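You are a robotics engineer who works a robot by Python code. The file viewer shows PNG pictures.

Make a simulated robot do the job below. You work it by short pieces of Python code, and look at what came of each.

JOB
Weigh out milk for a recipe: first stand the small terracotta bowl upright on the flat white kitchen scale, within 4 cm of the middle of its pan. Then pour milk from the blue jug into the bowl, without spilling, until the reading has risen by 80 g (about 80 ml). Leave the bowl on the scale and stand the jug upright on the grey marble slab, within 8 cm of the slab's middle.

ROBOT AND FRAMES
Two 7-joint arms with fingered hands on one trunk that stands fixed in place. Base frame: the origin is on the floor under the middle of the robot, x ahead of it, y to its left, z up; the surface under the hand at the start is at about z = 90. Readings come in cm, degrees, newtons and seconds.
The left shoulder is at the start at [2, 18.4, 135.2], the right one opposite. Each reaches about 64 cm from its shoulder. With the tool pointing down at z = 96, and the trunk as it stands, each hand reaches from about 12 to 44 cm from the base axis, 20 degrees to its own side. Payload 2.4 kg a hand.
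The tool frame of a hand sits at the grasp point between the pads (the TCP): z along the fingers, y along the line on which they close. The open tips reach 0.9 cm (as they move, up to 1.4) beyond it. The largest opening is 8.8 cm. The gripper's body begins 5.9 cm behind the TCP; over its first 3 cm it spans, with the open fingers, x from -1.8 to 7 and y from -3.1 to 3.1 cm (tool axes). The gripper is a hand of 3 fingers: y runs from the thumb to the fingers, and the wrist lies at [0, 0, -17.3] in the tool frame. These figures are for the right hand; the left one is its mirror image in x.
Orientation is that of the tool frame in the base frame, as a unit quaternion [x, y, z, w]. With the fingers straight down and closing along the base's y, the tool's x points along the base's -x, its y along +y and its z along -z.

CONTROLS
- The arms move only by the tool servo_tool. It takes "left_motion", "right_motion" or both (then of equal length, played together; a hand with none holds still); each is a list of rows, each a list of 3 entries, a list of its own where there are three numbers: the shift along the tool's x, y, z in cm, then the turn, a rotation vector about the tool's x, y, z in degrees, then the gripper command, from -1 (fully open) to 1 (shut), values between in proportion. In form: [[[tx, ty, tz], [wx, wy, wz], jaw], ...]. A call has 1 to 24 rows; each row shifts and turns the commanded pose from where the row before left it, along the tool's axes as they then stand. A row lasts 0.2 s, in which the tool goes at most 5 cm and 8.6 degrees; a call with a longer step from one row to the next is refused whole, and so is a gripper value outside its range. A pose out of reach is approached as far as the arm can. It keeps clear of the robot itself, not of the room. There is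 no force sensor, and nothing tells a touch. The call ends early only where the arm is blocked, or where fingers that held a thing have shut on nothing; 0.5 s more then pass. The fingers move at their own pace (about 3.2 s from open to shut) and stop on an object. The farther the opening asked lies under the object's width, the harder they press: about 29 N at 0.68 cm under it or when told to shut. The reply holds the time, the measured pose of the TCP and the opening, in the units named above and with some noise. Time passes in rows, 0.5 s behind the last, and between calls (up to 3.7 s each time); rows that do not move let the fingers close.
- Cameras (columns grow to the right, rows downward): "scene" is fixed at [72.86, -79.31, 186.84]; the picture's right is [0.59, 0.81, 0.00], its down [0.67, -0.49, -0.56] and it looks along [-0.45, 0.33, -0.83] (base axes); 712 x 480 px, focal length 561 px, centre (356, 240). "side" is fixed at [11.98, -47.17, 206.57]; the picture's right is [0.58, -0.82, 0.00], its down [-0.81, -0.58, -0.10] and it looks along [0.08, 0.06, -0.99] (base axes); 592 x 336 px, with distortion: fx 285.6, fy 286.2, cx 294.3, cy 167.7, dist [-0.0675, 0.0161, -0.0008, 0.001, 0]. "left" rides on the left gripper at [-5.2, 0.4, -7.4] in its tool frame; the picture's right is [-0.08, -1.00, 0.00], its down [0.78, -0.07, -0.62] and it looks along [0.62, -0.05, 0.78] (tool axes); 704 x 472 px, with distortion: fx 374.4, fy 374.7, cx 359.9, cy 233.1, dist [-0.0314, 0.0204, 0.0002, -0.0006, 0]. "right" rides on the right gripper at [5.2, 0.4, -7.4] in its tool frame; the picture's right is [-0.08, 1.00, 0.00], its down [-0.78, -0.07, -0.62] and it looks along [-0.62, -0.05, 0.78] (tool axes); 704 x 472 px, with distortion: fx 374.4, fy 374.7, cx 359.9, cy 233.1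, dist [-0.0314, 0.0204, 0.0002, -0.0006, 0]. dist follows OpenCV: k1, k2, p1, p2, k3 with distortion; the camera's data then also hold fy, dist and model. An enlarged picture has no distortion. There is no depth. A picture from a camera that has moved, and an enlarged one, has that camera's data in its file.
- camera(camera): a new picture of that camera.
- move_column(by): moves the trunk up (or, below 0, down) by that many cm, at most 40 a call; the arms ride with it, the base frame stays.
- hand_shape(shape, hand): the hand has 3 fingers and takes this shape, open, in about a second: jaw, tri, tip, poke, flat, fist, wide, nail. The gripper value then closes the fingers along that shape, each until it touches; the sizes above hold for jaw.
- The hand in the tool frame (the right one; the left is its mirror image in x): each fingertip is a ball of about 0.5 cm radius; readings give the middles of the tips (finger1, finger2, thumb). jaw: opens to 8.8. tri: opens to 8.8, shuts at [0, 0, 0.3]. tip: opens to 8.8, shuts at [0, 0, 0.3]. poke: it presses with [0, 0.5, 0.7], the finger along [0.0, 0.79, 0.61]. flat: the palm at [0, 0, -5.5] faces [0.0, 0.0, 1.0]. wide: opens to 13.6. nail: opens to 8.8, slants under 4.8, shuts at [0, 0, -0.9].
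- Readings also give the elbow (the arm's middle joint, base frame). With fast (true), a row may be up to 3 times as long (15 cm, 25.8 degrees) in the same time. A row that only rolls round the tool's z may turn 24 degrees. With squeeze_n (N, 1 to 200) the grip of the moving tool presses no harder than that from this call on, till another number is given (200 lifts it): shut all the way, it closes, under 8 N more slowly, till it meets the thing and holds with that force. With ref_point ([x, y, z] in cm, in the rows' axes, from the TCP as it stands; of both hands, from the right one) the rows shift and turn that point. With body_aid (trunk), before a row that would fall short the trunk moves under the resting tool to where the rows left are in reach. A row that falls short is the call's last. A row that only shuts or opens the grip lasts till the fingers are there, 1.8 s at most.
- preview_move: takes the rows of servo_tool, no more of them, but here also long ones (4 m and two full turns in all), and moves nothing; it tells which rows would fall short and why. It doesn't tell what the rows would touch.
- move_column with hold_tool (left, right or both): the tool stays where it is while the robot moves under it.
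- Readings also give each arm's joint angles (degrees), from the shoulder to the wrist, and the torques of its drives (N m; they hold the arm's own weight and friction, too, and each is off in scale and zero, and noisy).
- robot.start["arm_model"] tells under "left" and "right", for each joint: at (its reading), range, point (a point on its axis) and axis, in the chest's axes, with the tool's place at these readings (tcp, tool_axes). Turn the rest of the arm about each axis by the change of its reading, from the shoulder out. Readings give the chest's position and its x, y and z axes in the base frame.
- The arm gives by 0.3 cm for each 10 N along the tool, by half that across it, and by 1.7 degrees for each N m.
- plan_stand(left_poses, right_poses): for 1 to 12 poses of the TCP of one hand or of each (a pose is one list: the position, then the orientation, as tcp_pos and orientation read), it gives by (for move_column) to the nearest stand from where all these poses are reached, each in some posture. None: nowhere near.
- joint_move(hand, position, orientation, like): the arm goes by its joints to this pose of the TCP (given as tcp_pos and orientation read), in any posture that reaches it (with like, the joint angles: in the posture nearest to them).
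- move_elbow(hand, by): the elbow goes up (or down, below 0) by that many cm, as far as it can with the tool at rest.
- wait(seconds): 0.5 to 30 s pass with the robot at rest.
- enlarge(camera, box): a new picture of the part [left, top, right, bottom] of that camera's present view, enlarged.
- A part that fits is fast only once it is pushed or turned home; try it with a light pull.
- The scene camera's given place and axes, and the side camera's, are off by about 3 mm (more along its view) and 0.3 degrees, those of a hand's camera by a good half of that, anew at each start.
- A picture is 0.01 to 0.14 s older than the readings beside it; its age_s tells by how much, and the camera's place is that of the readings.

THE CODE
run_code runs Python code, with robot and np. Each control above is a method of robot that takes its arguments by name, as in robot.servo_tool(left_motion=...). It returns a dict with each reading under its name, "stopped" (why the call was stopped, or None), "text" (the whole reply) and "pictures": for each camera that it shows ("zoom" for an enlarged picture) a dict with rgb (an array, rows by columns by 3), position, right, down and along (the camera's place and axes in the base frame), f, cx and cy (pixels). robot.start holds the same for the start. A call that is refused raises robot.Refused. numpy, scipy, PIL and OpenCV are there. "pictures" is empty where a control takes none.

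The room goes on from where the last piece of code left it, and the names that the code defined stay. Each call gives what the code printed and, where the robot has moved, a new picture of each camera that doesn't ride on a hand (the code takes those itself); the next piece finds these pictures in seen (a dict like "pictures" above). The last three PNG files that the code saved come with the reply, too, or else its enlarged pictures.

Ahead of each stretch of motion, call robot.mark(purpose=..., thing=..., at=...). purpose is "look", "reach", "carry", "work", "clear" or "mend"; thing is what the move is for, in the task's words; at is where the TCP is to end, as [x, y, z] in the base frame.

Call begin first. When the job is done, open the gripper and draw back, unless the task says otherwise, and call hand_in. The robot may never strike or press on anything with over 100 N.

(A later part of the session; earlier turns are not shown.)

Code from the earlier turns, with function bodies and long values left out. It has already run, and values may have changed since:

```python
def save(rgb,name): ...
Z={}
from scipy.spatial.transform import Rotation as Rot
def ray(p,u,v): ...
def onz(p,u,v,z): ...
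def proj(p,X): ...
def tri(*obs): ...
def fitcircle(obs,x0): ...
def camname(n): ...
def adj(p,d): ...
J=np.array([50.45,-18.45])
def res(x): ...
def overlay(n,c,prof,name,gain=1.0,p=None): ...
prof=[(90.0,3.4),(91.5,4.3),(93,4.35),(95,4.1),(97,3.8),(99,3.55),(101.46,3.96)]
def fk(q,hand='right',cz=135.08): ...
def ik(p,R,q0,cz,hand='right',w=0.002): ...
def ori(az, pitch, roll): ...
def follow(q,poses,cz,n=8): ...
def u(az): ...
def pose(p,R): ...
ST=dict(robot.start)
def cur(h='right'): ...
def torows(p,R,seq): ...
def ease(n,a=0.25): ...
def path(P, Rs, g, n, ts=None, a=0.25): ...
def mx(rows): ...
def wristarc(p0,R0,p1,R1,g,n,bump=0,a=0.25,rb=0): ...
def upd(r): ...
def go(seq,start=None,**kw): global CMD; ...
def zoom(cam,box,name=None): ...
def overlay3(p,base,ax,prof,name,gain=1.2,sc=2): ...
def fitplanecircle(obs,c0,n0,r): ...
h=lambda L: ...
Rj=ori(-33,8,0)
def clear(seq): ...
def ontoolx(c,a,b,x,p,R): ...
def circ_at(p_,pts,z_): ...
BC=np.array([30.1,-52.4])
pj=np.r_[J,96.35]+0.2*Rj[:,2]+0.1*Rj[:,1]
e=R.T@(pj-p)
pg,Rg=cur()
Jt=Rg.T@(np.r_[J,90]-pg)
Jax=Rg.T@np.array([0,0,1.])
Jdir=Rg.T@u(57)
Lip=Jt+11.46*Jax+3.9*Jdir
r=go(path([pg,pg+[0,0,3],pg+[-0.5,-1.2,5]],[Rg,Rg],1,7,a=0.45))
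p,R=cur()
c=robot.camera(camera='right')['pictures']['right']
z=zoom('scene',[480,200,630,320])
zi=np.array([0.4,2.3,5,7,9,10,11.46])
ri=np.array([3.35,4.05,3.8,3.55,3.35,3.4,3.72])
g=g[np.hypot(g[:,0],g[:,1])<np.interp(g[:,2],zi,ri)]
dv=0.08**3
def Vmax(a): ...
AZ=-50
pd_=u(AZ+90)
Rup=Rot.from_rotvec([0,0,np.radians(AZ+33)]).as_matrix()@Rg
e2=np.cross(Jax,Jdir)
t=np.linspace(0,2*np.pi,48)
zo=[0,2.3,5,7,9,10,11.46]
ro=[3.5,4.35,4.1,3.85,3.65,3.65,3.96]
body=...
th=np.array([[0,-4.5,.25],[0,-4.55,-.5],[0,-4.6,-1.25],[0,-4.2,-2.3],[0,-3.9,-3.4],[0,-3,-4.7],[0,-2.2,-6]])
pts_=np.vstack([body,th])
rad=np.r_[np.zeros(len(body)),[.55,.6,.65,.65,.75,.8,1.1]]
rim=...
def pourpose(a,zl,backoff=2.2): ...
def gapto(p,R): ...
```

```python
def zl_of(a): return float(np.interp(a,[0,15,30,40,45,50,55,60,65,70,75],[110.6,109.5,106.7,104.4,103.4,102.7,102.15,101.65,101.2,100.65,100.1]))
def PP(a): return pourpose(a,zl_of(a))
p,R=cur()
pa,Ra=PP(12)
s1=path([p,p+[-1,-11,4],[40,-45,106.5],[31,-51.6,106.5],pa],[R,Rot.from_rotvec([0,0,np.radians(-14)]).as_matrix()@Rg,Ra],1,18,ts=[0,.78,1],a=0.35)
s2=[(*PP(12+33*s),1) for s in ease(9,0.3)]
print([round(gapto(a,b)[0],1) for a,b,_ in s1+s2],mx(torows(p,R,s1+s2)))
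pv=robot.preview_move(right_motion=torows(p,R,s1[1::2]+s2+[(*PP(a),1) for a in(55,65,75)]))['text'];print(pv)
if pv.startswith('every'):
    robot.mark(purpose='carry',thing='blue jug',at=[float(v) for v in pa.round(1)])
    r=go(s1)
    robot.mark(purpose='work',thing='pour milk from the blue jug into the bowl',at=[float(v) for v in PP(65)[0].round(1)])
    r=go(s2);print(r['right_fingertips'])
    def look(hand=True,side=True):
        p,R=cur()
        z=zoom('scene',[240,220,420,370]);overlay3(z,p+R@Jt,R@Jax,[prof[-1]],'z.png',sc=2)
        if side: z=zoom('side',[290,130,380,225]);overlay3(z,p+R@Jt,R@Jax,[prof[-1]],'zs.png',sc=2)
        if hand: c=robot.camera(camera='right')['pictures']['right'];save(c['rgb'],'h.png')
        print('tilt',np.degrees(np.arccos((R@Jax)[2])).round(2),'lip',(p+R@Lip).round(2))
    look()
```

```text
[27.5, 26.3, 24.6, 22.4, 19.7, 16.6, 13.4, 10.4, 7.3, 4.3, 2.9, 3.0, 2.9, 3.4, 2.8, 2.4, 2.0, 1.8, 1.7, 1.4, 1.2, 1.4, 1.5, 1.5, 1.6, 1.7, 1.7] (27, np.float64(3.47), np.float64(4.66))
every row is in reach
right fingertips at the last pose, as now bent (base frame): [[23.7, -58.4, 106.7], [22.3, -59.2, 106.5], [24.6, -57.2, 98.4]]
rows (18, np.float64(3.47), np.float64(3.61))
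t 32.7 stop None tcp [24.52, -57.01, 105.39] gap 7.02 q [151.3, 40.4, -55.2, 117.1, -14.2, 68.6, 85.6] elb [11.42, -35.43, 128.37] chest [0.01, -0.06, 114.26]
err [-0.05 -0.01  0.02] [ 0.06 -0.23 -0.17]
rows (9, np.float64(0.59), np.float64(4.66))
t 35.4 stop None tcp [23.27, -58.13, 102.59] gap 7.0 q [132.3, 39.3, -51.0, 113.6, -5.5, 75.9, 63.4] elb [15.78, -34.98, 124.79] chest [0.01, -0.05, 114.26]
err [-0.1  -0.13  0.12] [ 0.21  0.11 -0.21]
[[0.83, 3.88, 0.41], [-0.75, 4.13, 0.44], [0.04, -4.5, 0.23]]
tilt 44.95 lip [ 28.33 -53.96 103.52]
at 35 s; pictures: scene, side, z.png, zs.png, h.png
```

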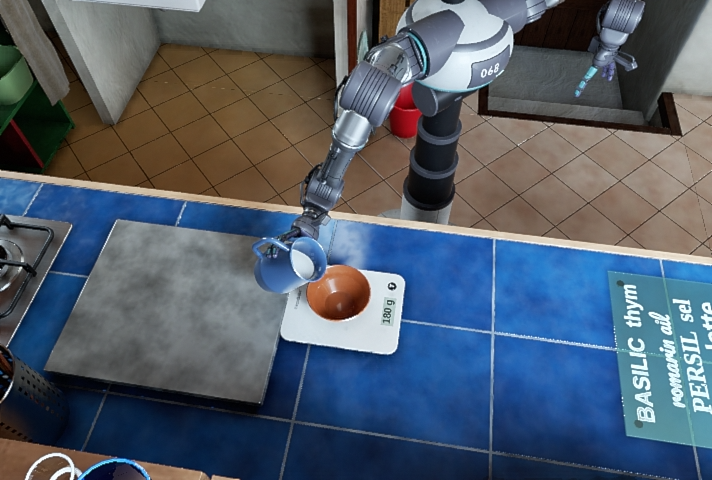

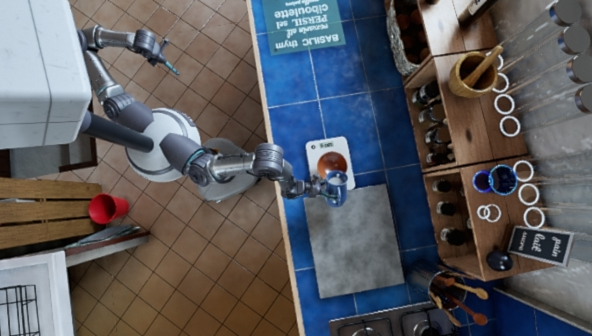

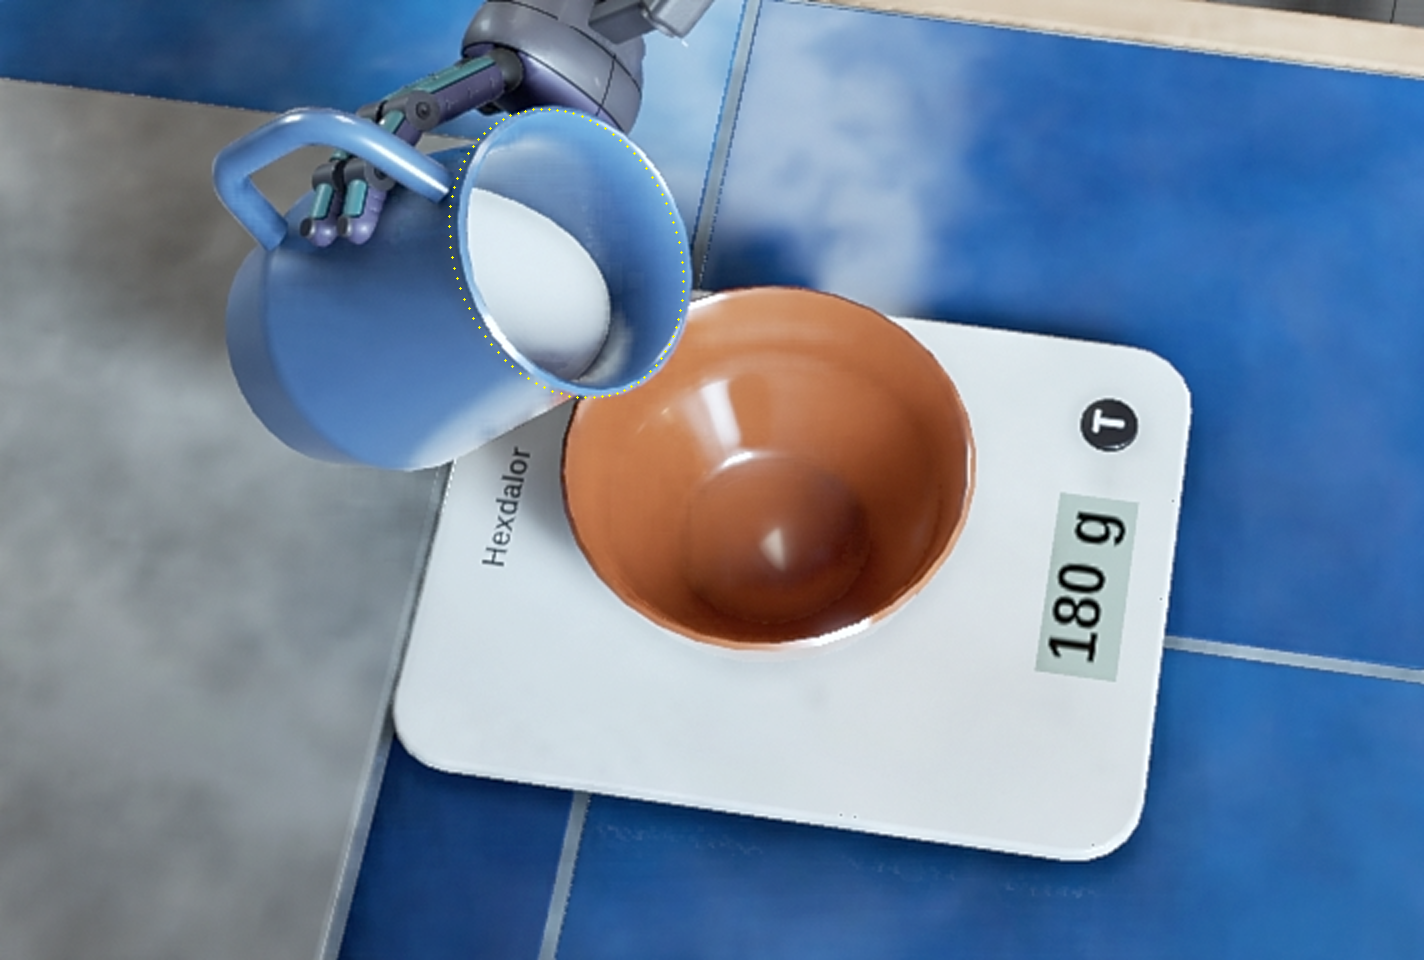

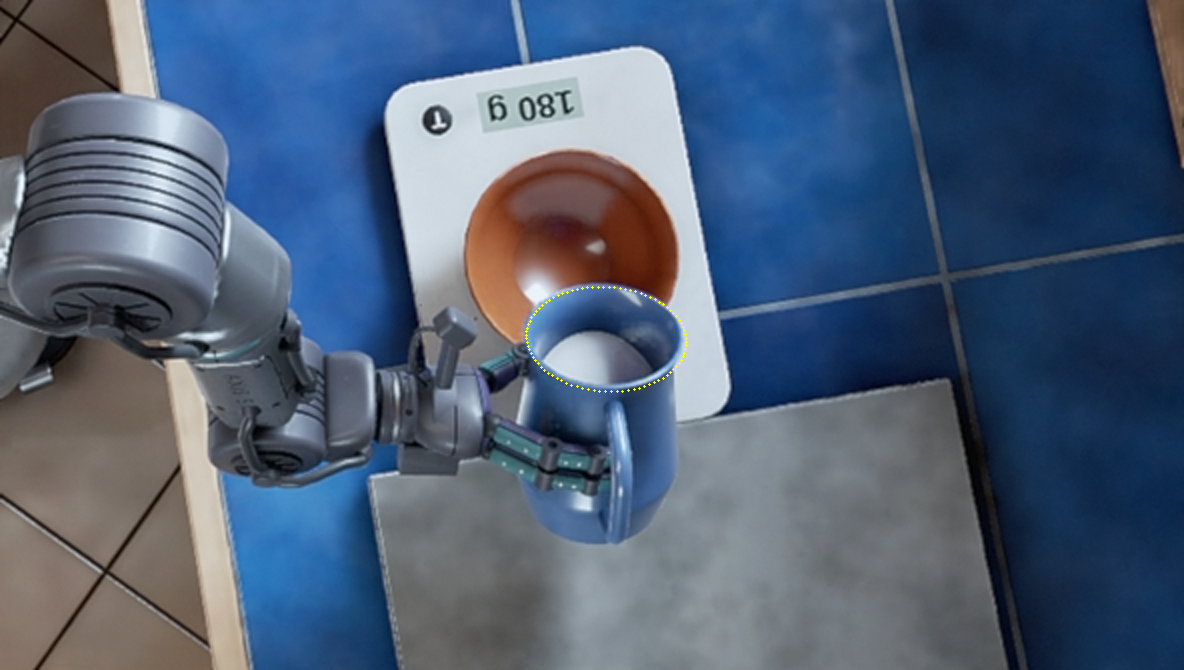

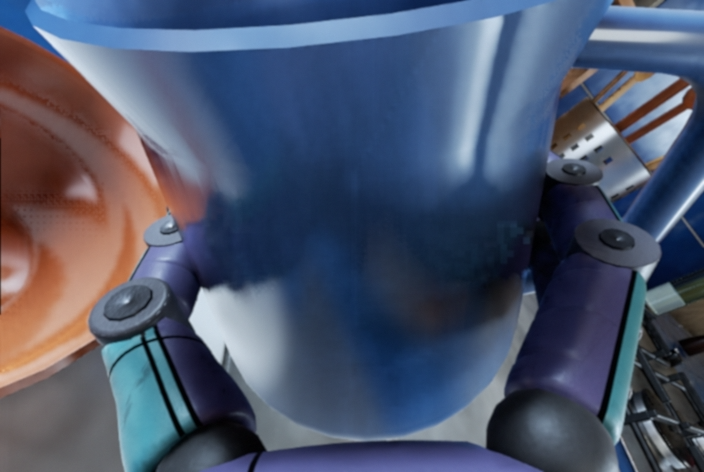

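```python
p,R=cur();z=zoom('scene',[240,220,420,370])
base=p+R@Jt+0.15*pd_;ax=R@Jax
lv=[]
for a,b in[(480,189),(540,212),(585,250),(609,300),(604,345),(580,377)]:
    o,d=ray(z,a/2,b/2);s=np.arange(90,108,0.01);Q=o+s[:,None]*d-base;h_=Q@ax;rr=np.linalg.norm(Q-h_[:,None]*ax,axis=1)
    ins=(h_<11.46)&(h_>0)&(rr<np.interp(h_,zi,ri));i=np.where(ins)[0][-1];lv.append((Q[i]+base)[2]);print(round(h_[i],2),(Q[i]+base).round(2))
W=base+g[:,2:3]*ax+g[:,0:1]*(R@Jdir)+g[:,1:2]*(R@e2)
print([round((W[:,2]<l).sum()*dv) for l in lv])
```

```text
5.76 [ 20.74 -55.47 102.42]
7.07 [ 22.39 -54.53 102.4 ]
8.06 [ 24.1  -54.16 102.24]
8.76 [ 25.81 -54.51 102.14]
8.96 [ 26.94 -55.44 102.15]
8.77 [ 27.43 -56.55 102.21]
[249, 248, 238, 232, 232, 235]
at 35 s; pictures: 085_zoom.png
```

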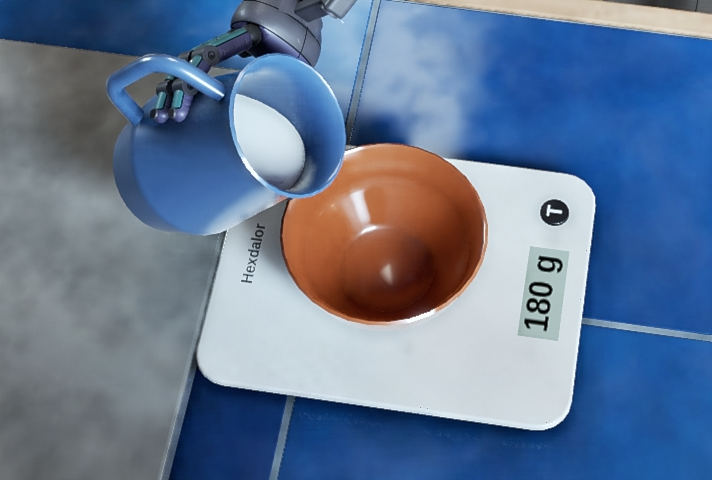

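```python
def disp():
    r=robot.enlarge(camera='scene',box=[270,235,410,340]);return r['pictures']['zoom']['rgb'],r.get('time')
def strip(n=4,name='strip.png'):
    ims=[disp() for _ in range(n)];print([t for _,t in ims])
    ims=[i for i,_ in ims];save(np.vstack([np.hstack(ims[i:i+2]) for i in range(0,n,2)]),name)
angs=[46,48,50.3,52.6,54.5,56,57.2,58.2,59.1,59.9,60.5,61]
r=go([(*PP(a),1) for a in angs],start=CMD);A=61
strip(4)
p,R=cur();print('tilt',np.degrees(np.arccos((R@Jax)[2])).round(2),'lip',(p+R@Lip).round(2))
```

```text
rows (12, np.float64(0.06), np.float64(2.3))
t 38.2 stop None tcp [23.47, -58.14, 102.45] gap 6.95 q [125.2, 35.8, -50.0, 113.2, -0.4, 78.1, 52.9] elb [17.71, -33.88, 123.35] chest [0.02, -0.06, 114.26]
err [ 0.1  -0.14 -0.03] [-0.28  0.09  0.19]
[None, None, None, None]
tilt 61.25 lip [ 28.5  -53.94 101.51]
at 41 s; pictures: scene, side, strip.png
```

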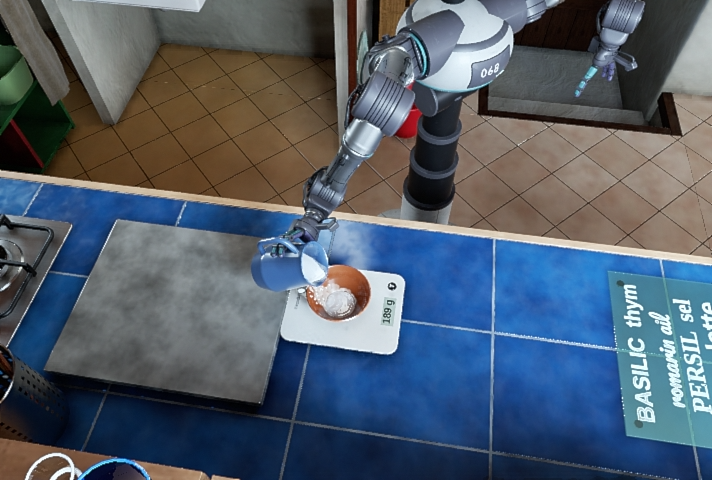

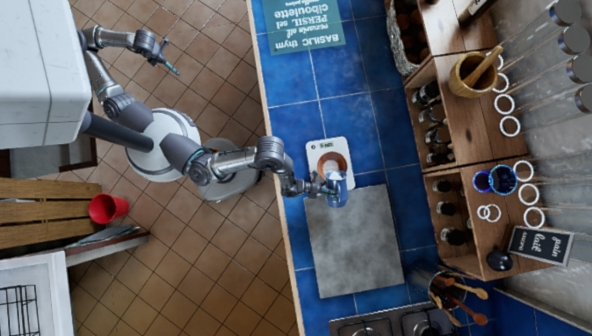

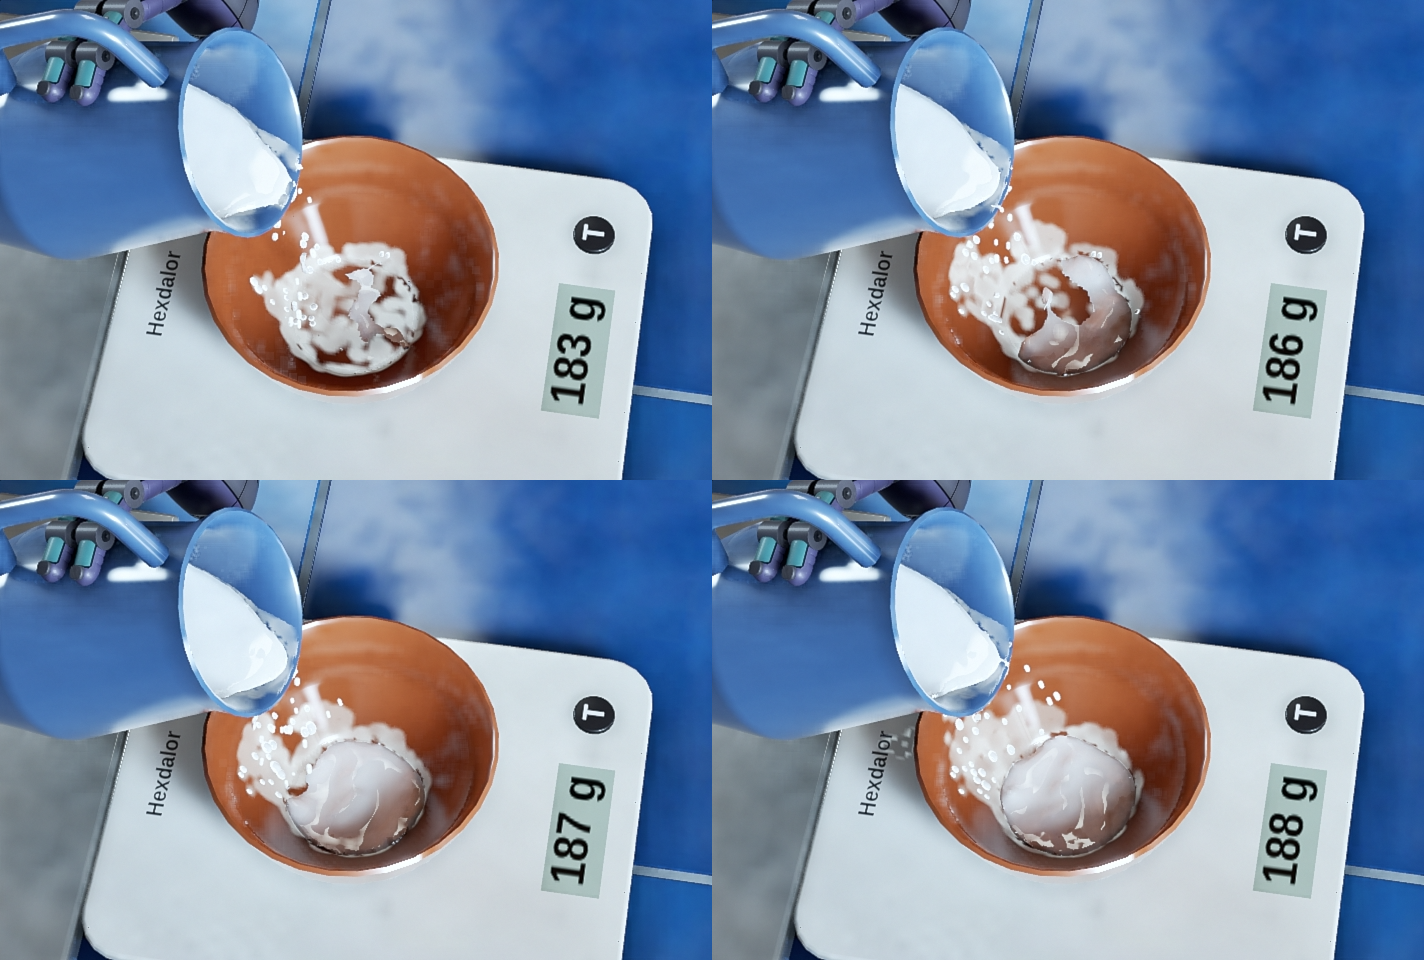

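```python
def zl2(a): return float(np.interp(a,[0,15,30,40,45,50,55,61,65,70,75],[110.6,109.8,108.3,106.6,105.4,104.3,103.3,102.2,101.5,100.7,100.1]))
def P2(a): return pourpose(a,zl2(a),-1.0)
print([(a,round(gapto(*P2(a))[0],2)) for a in(0,15,22,30,35,40,45,50,55,61,65,68,70,75)])
angs=[61.3,61.9,62.6,63.4,64.2,64.9,65.5,66]
bo=[1.6,0.6,-0.3,-0.85,-1,-1,-1,-1]
seq=[(*pourpose(a,min(zl2(a),101.85),b),1) for a,b in zip(angs,bo)]
gp=[round(gapto(a,b)[0],2) for a,b,_ in seq];print(gp)
assert min(gp)>0.7
r=go(seq,start=CMD);A=66
strip(2)
p,R=cur();print('tilt',np.degrees(np.arccos((R@Jax)[2])).round(2),'lip',(p+R@Lip).round(2))
```

```text
[(0, 2.19), (15, 2.48), (22, 2.16), (30, 1.8), (35, 1.34), (40, 1.37), (45, 1.2), (50, 1.0), (55, 0.82), (61, 0.86), (65, 0.85), (68, 0.87), (70, 0.84), (75, 0.98)]
[1.26, 1.5, 1.18, 0.94, 0.85, 0.85, 0.86, 0.87]
rows (8, np.float64(1.01), np.float64(0.8))
t 46.6 stop None tcp [25.82, -55.83, 102.86] gap 6.91 q [123.9, 29.4, -45.7, 115.9, 6.5, 77.0, 46.5] elb [19.53, -31.71, 123.93] chest [0.02, -0.05, 114.26]
err [-0.08  0.05  0.04] [-0.01  0.25  0.14]
[None, None]
tilt 66.2 lip [ 30.77 -51.7  101.35]
at 48 s; pictures: scene, side, strip.png
```

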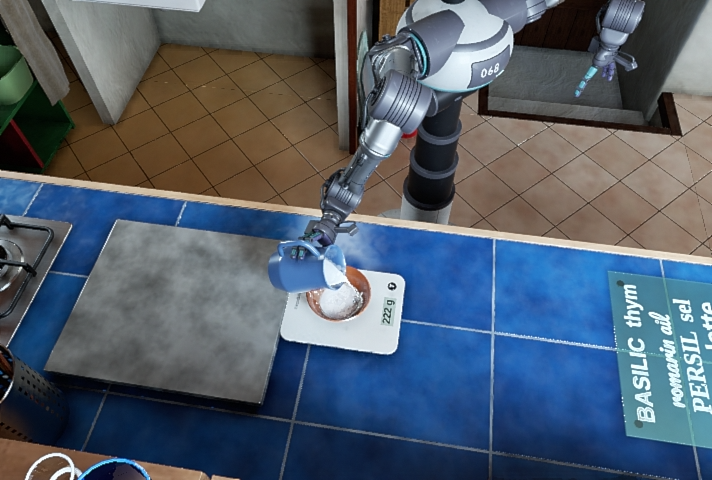

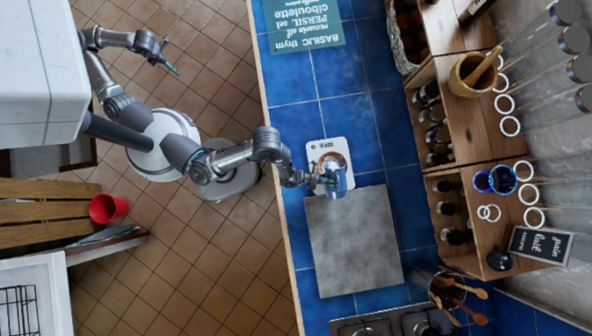

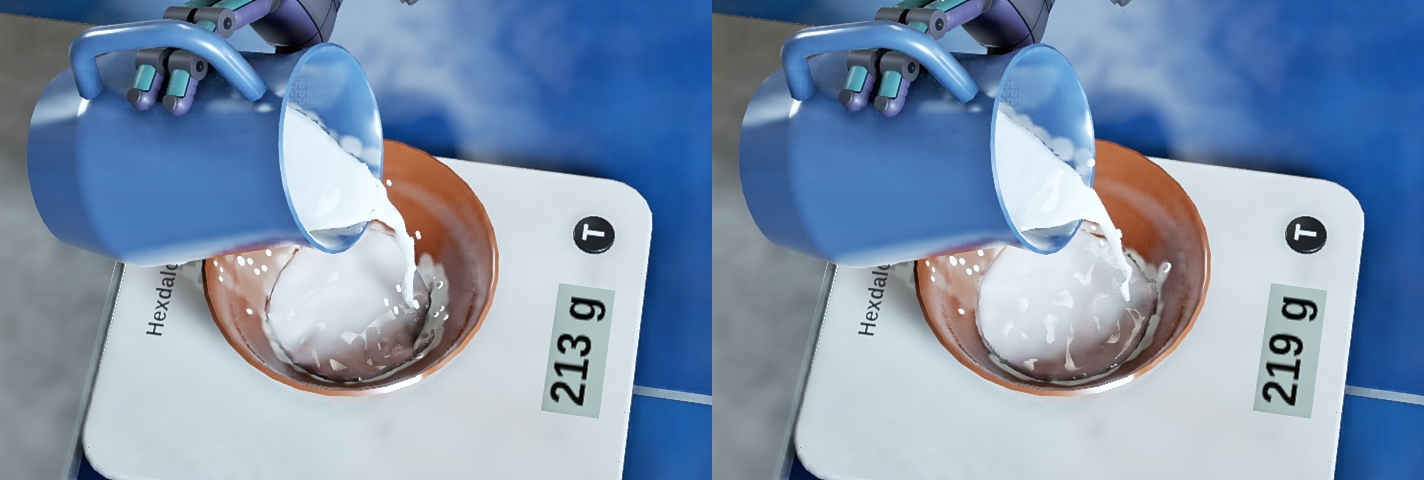

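```python
angs=[66.7,67.5,68.2,68.7,69.0]
bo=[-1.1,-1.2,-1.3,-1.3,-1.3]
seq=[(*pourpose(a,zl2(a)+0.12,b),1) for a,b in zip(angs,bo)]
r=go(seq,start=CMD);A=69
strip(2)
p,R=cur();print('tilt',np.degrees(np.arccos((R@Jax)[2])).round(2),'lip',(p+R@Lip).round(2))
```

```text
rows (5, np.float64(0.15), np.float64(0.8))
t 53.5 stop None tcp [26.14, -55.62, 102.8] gap 6.65 q [122.6, 28.2, -45.1, 115.8, 8.1, 76.9, 44.3] elb [20.01, -31.32, 123.68] chest [0.02, -0.05, 114.26]
err [-0.06  0.01  0.  ] [0.26 0.4  0.2 ]
[None, None]
tilt 69.14 lip [ 31.01 -51.53 100.96]
at 55 s; pictures: scene, side, strip.png
```

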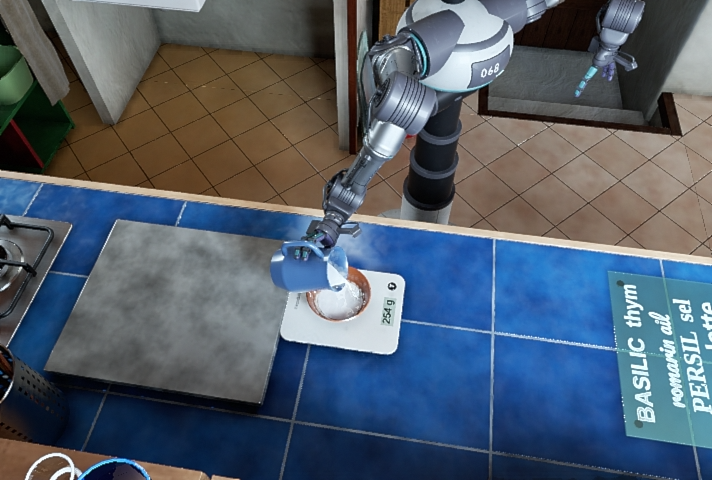

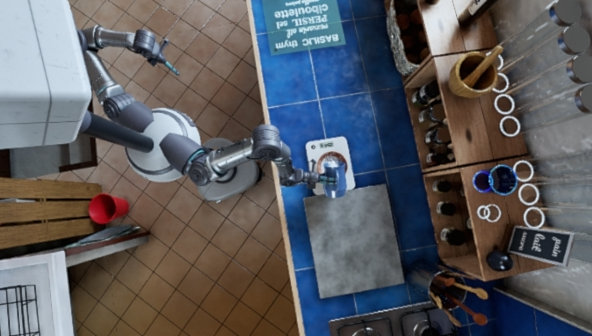

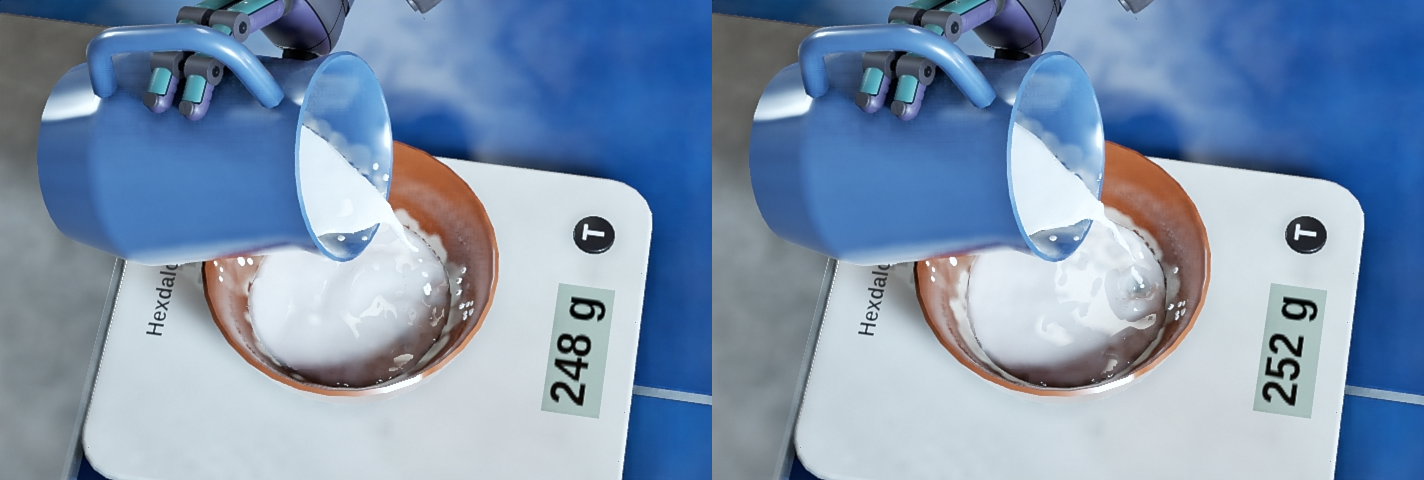

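```python
angs=[66.5,62.5,58.5,55.5,54]
seq=[(*pourpose(a,zl2(a)+0.45,-1.3),1) for a in angs]
r=go(seq,start=CMD);A=54
print([round(gapto(a,b)[0],2) for a,b,_ in seq],r['right_fingertips'])
strip(2)
c=robot.camera(camera='right')['pictures']['right'];save(c['rgb'],'h.png')
```

```text
rows (5, np.float64(0.46), np.float64(4.0))
t 60.6 stop None tcp [25.92, -55.68, 104.12] gap 6.62 q [131.6, 30.8, -47.1, 117.6, 2.4, 74.6, 53.4] elb [17.92, -32.35, 126.22] chest [0.02, -0.04, 114.26]
err [-0.09  0.11  0.06] [-0.24  0.42  0.12]
[1.12, 1.1, 1.07, 1.15, 1.2] [[0.8, 3.64, 0.42], [-0.77, 3.91, 0.38], [0.0, -4.58, 0.22]]
[None, None]
at 61 s; pictures: scene, side, strip.png, h.png
```

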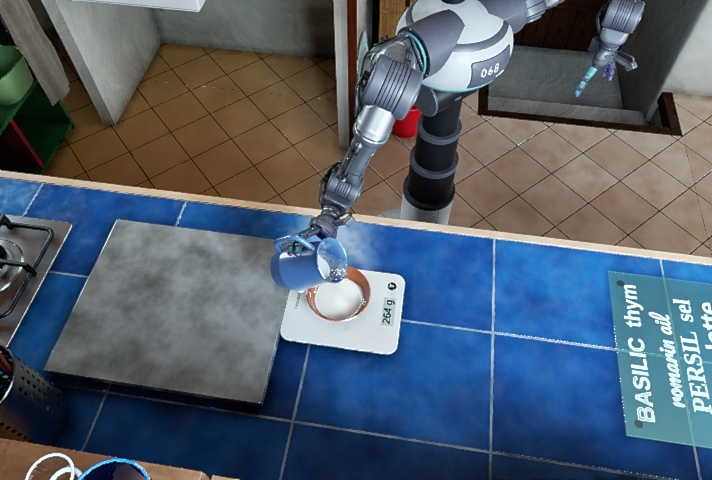

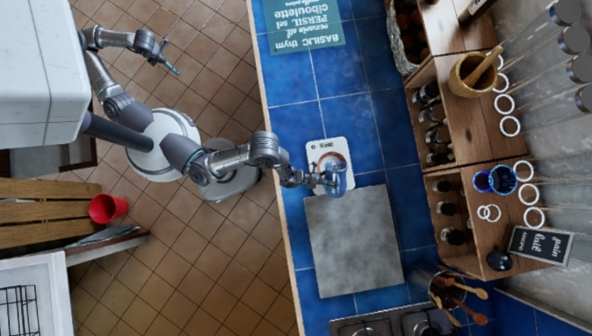

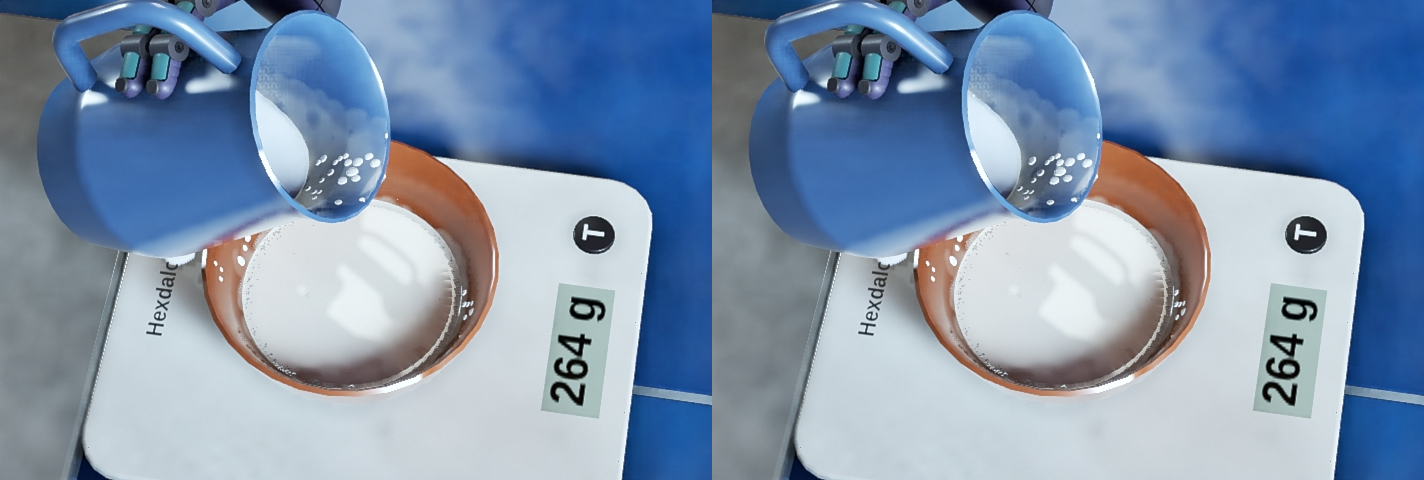

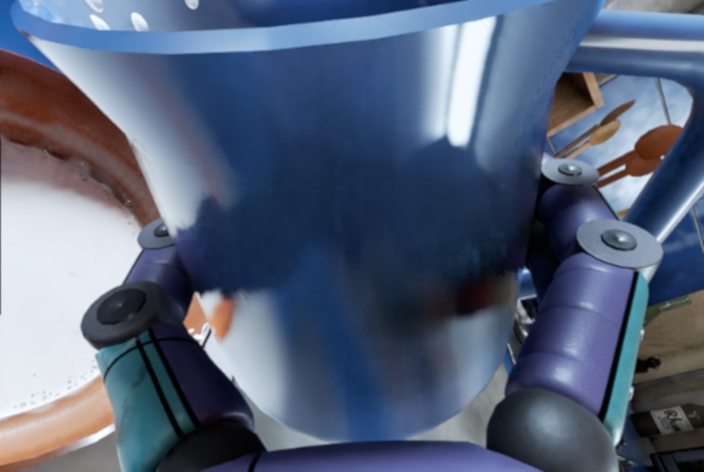

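```python
SL=np.array([12.2,-75.6])
Rsl=Rot.from_rotvec([0,0,np.radians(-75+33)]).as_matrix()@Rg
psl=np.r_[SL,92.05]-Rsl@Jt
s1=[(*pourpose(a,zl2(a)+0.45*a/54,-1.3),1) for a in 54-50*ease(9,0.25)]
p1,R1,_=s1[-1]
s2=path([p1,p1+[-7,-7,1],psl+[2,4,7],psl+[0,0,1.8]],[R1,Rsl],1,14,ts=[0,.95],a=0.35)
gp=[round(gapto(a,b)[0],1) for a,b,_ in s1+s2];print(gp,mx(torows(*CMD,s1+s2)))
pv=robot.preview_move(right_motion=torows(*CMD,s1+s2+[(psl,Rsl,1)]))['text'];print(pv)
if pv.startswith('every') and min(gp)>0.9:
    robot.mark(purpose='carry',thing='blue jug',at=[float(v) for v in psl.round(1)])
    r=go(s1+s2,start=CMD);print(r['right_fingertips'])
    p,R=cur()
    z=zoom('scene',[100,220,260,350]);overlay3(z,p+R@Jt,R@Jax,[(90,3.5),(92.3,4.33),prof[-1]],'z.png',sc=2);Z['k1']=z
    c=robot.camera(camera='right')['pictures']['right'];save(np.vstack([Z['r6']['rgb'],c['rgb']]),'cmp.png')
    zoom('scene',[270,250,410,360],'sc.png')
```

```text
[1.3, 1.4, 1.5, 1.9, 2.3, 2.5, 2.6, 2.5, 2.4, 2.4, 2.4, 2.4, 2.4, 3.4, 5.5, 7.8, 10.0, 12.3, 14.4, 15.8, 16.8, 17.4, 17.7] (23, np.float64(2.66), np.float64(6.78))
every row is in reach
right fingertips at the last pose, as now bent (base frame): [[8.7, -77.1, 99.1], [8.4, -77.0, 97.5], [16.6, -74.6, 98.3]]
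rows (23, np.float64(2.66), np.float64(6.78))
t 66.0 stop None tcp [12.18, -75.59, 100.15] gap 6.48 q [141.7, 74.1, -55.4, 59.3, -11.1, 40.2, 102.1] elb [5.69, -41.97, 116.85] chest [-0.0, -0.07, 114.21]
err [0.07 0.   0.13] [-0.35  0.17  0.28]
[[0.78, 3.75, 0.28], [-0.74, 3.99, 0.22], [-0.07, -4.48, 0.22]]
at 66 s; pictures: scene, side, z.png, cmp.png, sc.png
```

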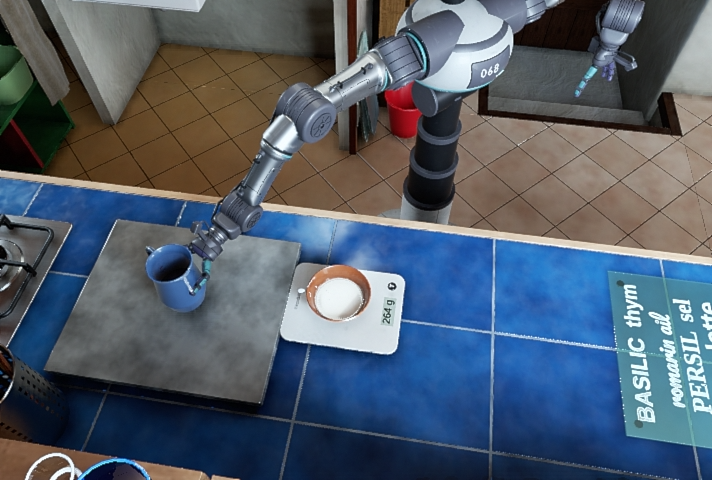

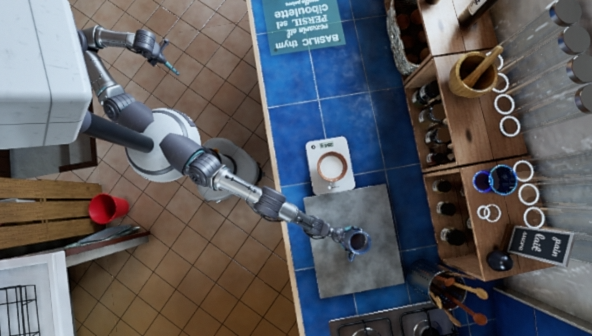

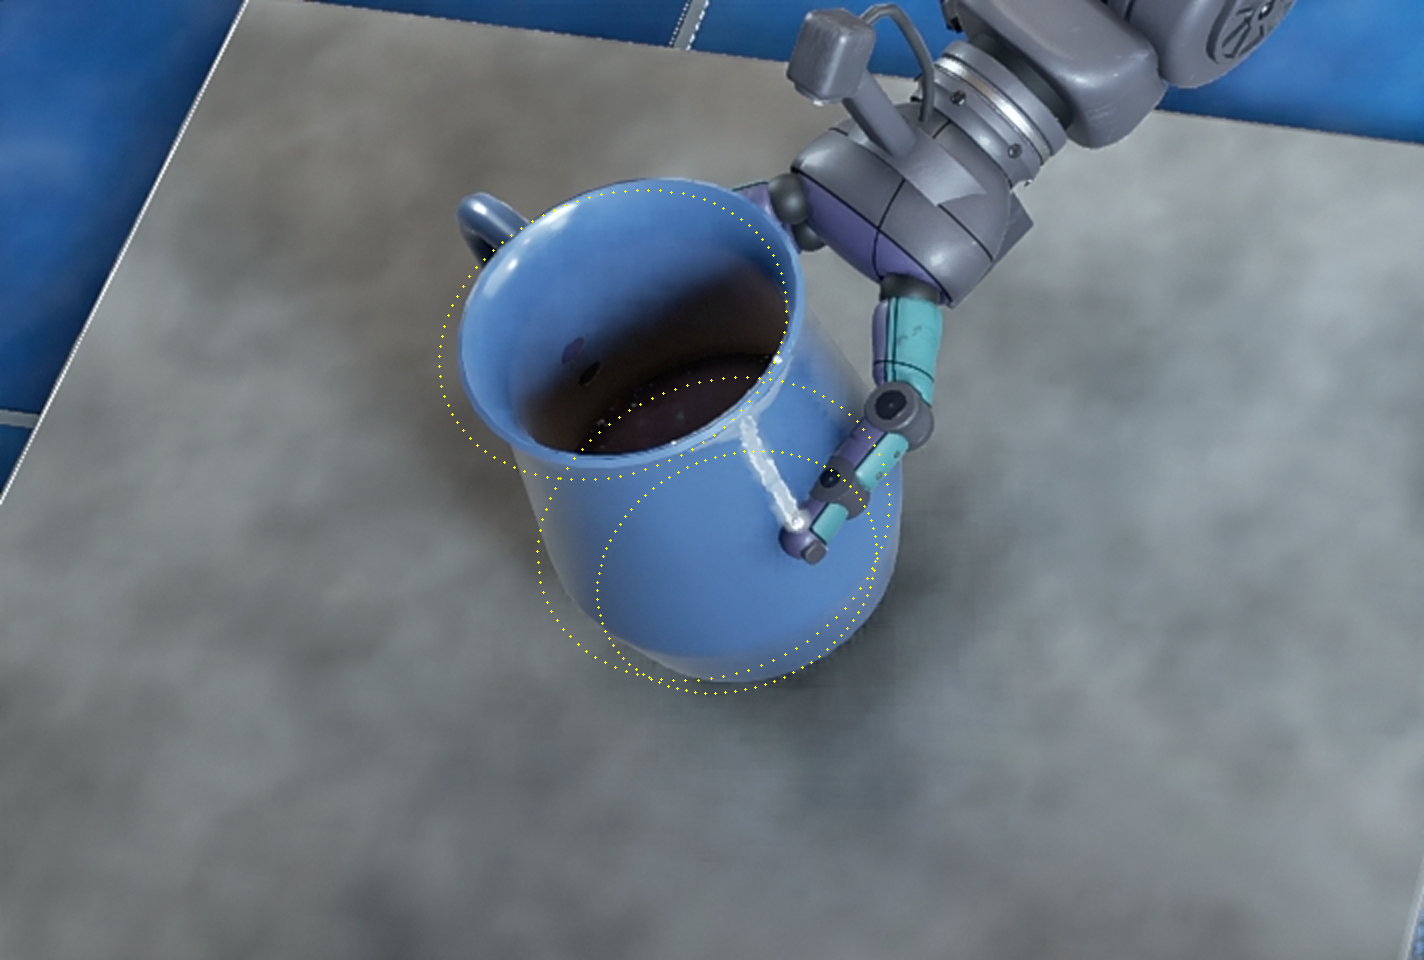

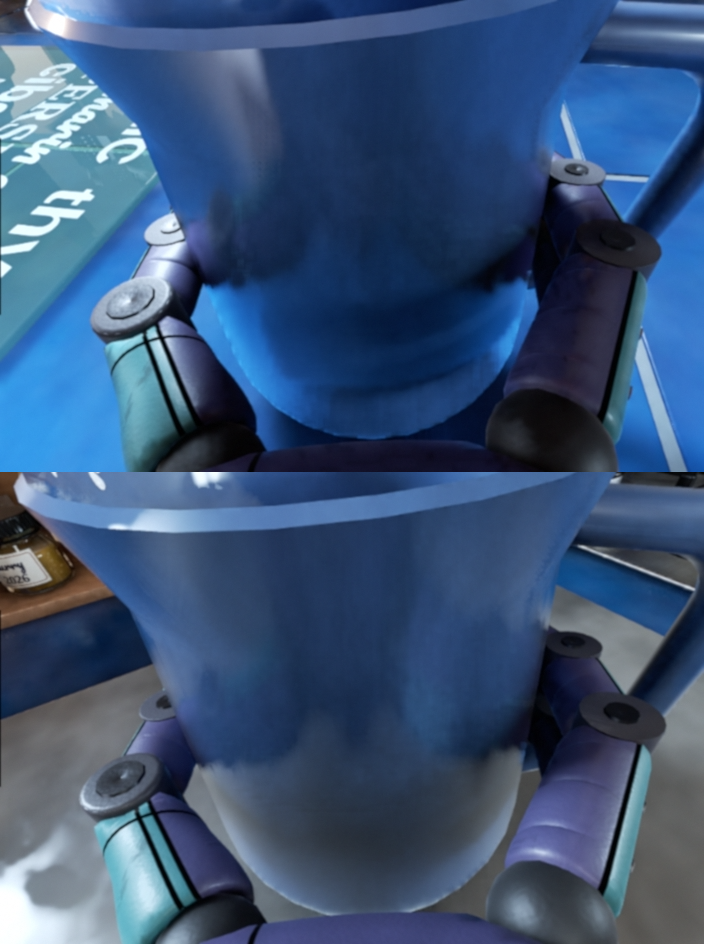

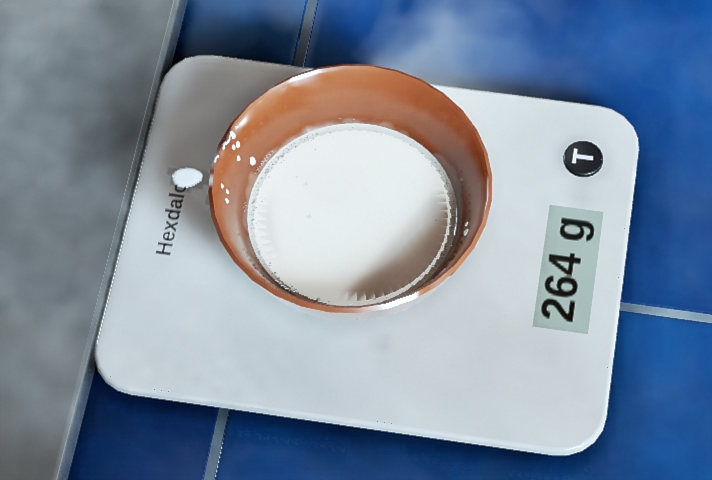

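```python
print(ST['right_joint torques'])
p0,R0=CMD;pe=psl+[0,0,-0.15]
r=go(path([p0,pe],[R0,R0],1,6,a=0.5),start=CMD);print(r['right_fingertips'],r['right_joint torques'])
c2=robot.camera(camera='right')['pictures']['right'];save(np.vstack([c['rgb'],c2['rgb']]),'cmp.png')
z=zoom('scene',[100,220,260,350]);save(np.vstack([Z['k1']['rgb'],z['rgb']]),'z.png')
```

```text
[1.68, -8.2, -0.64, -3.87, 0.05, 0.99, 0.01]
rows (6, np.float64(0.49), np.float64(0.0))
t 67.5 stop None tcp [12.09, -75.47, 98.24] gap 6.48 q [140.6, 79.6, -48.0, 55.3, -13.0, 40.0, 96.5] elb [5.01, -42.37, 115.02] chest [-0.0, -0.02, 114.21]
err [-0.02  0.12  0.17] [-0.45  0.16  0.3 ]
[[0.78, 3.75, 0.28], [-0.74, 3.99, 0.22], [-0.07, -4.48, 0.22]] [0.97, -6.84, 0.05, -2.86, -0.04, 0.45, -0.05]
at 68 s; pictures: scene, side, cmp.png, z.png
```

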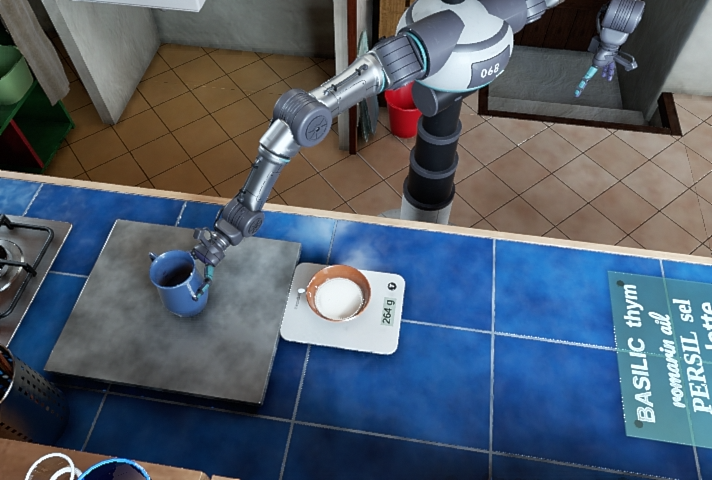

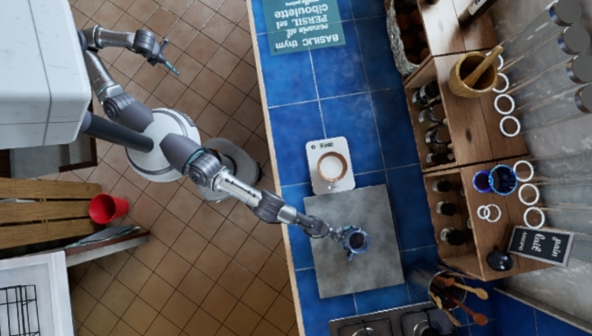

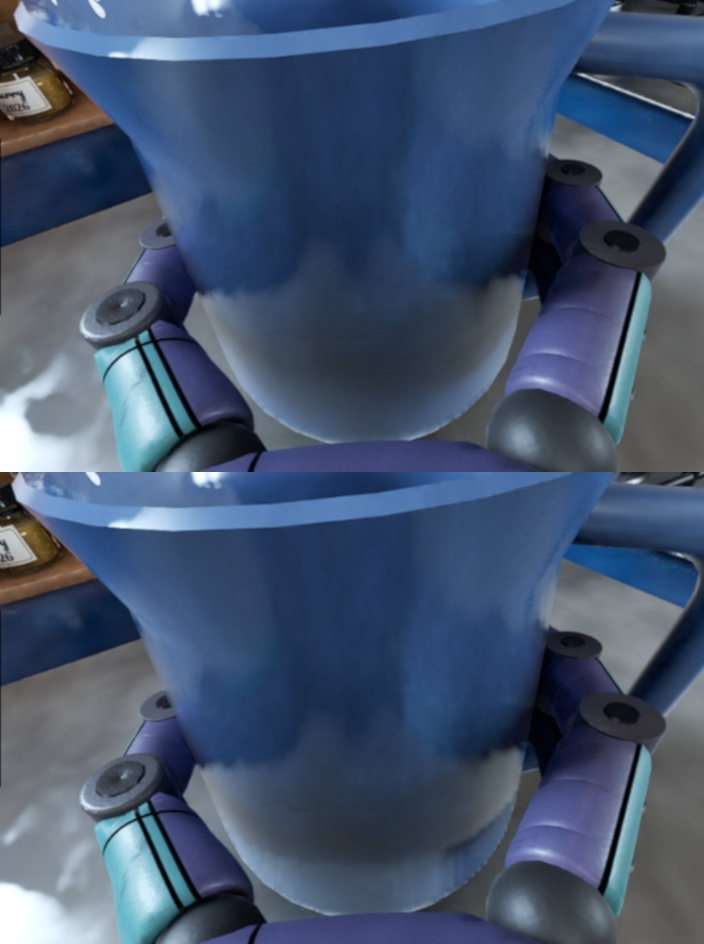

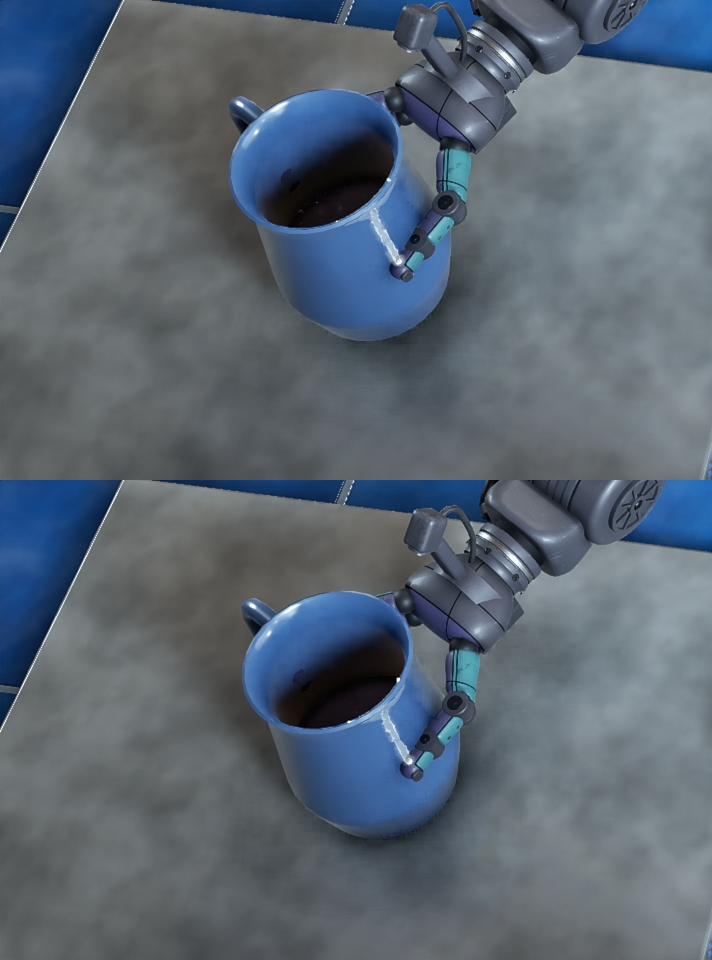

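```python
p0,R0=CMD;p1=p0-0.2*R0[:,1];pe=p1-13*R0[:,2]+[0,0,4]
robot.mark(purpose='clear',thing='blue jug',at=[float(v) for v in pe.round(1)])
r=go([(p0,R0,-1)],start=CMD);print(r['right_fingertips'])
if r['right_finger_gap']>8.5:
    r=go(path([p1,p1-6*R0[:,2],p1-11*R0[:,2],pe],[R0,R0],-1,10,a=0.4),start=CMD)
    z1=zoom('scene',[100,220,260,350],'f1.png');z2=zoom('side',[285,130,425,310],'f2.png');z3=zoom('scene',[270,250,410,360],'f3.png')
```

```text
rows (1, np.float64(0.0), np.float64(0.0))
t 69.2 stop None tcp [12.13, -75.46, 98.21] gap 8.82 q [140.6, 79.6, -47.9, 55.3, -13.0, 39.9, 96.4] elb [5.01, -42.37, 115.02] chest [0.01, -0.01, 114.21]
err [0.02 0.13 0.14] [-0.35  0.19  0.06]
[[0.78, 5.04, 0.3], [-0.84, 4.9, 0.4], [0.02, -5.2, 0.38]]
rows (10, np.float64(2.07), np.float64(0.0))
t 71.8 stop None tcp [8.7, -63.14, 103.85] gap 8.82 q [148.4, 48.0, -75.4, 114.5, -8.0, 71.9, 112.0] elb [9.76, -37.87, 125.98] chest [-0.0, -0.02, 114.21]
err [-0.19 -0.02 -0.02] [-0.28  0.12  0.34]
at 72 s; pictures: scene, side, f1.png, f2.png, f3.png
```

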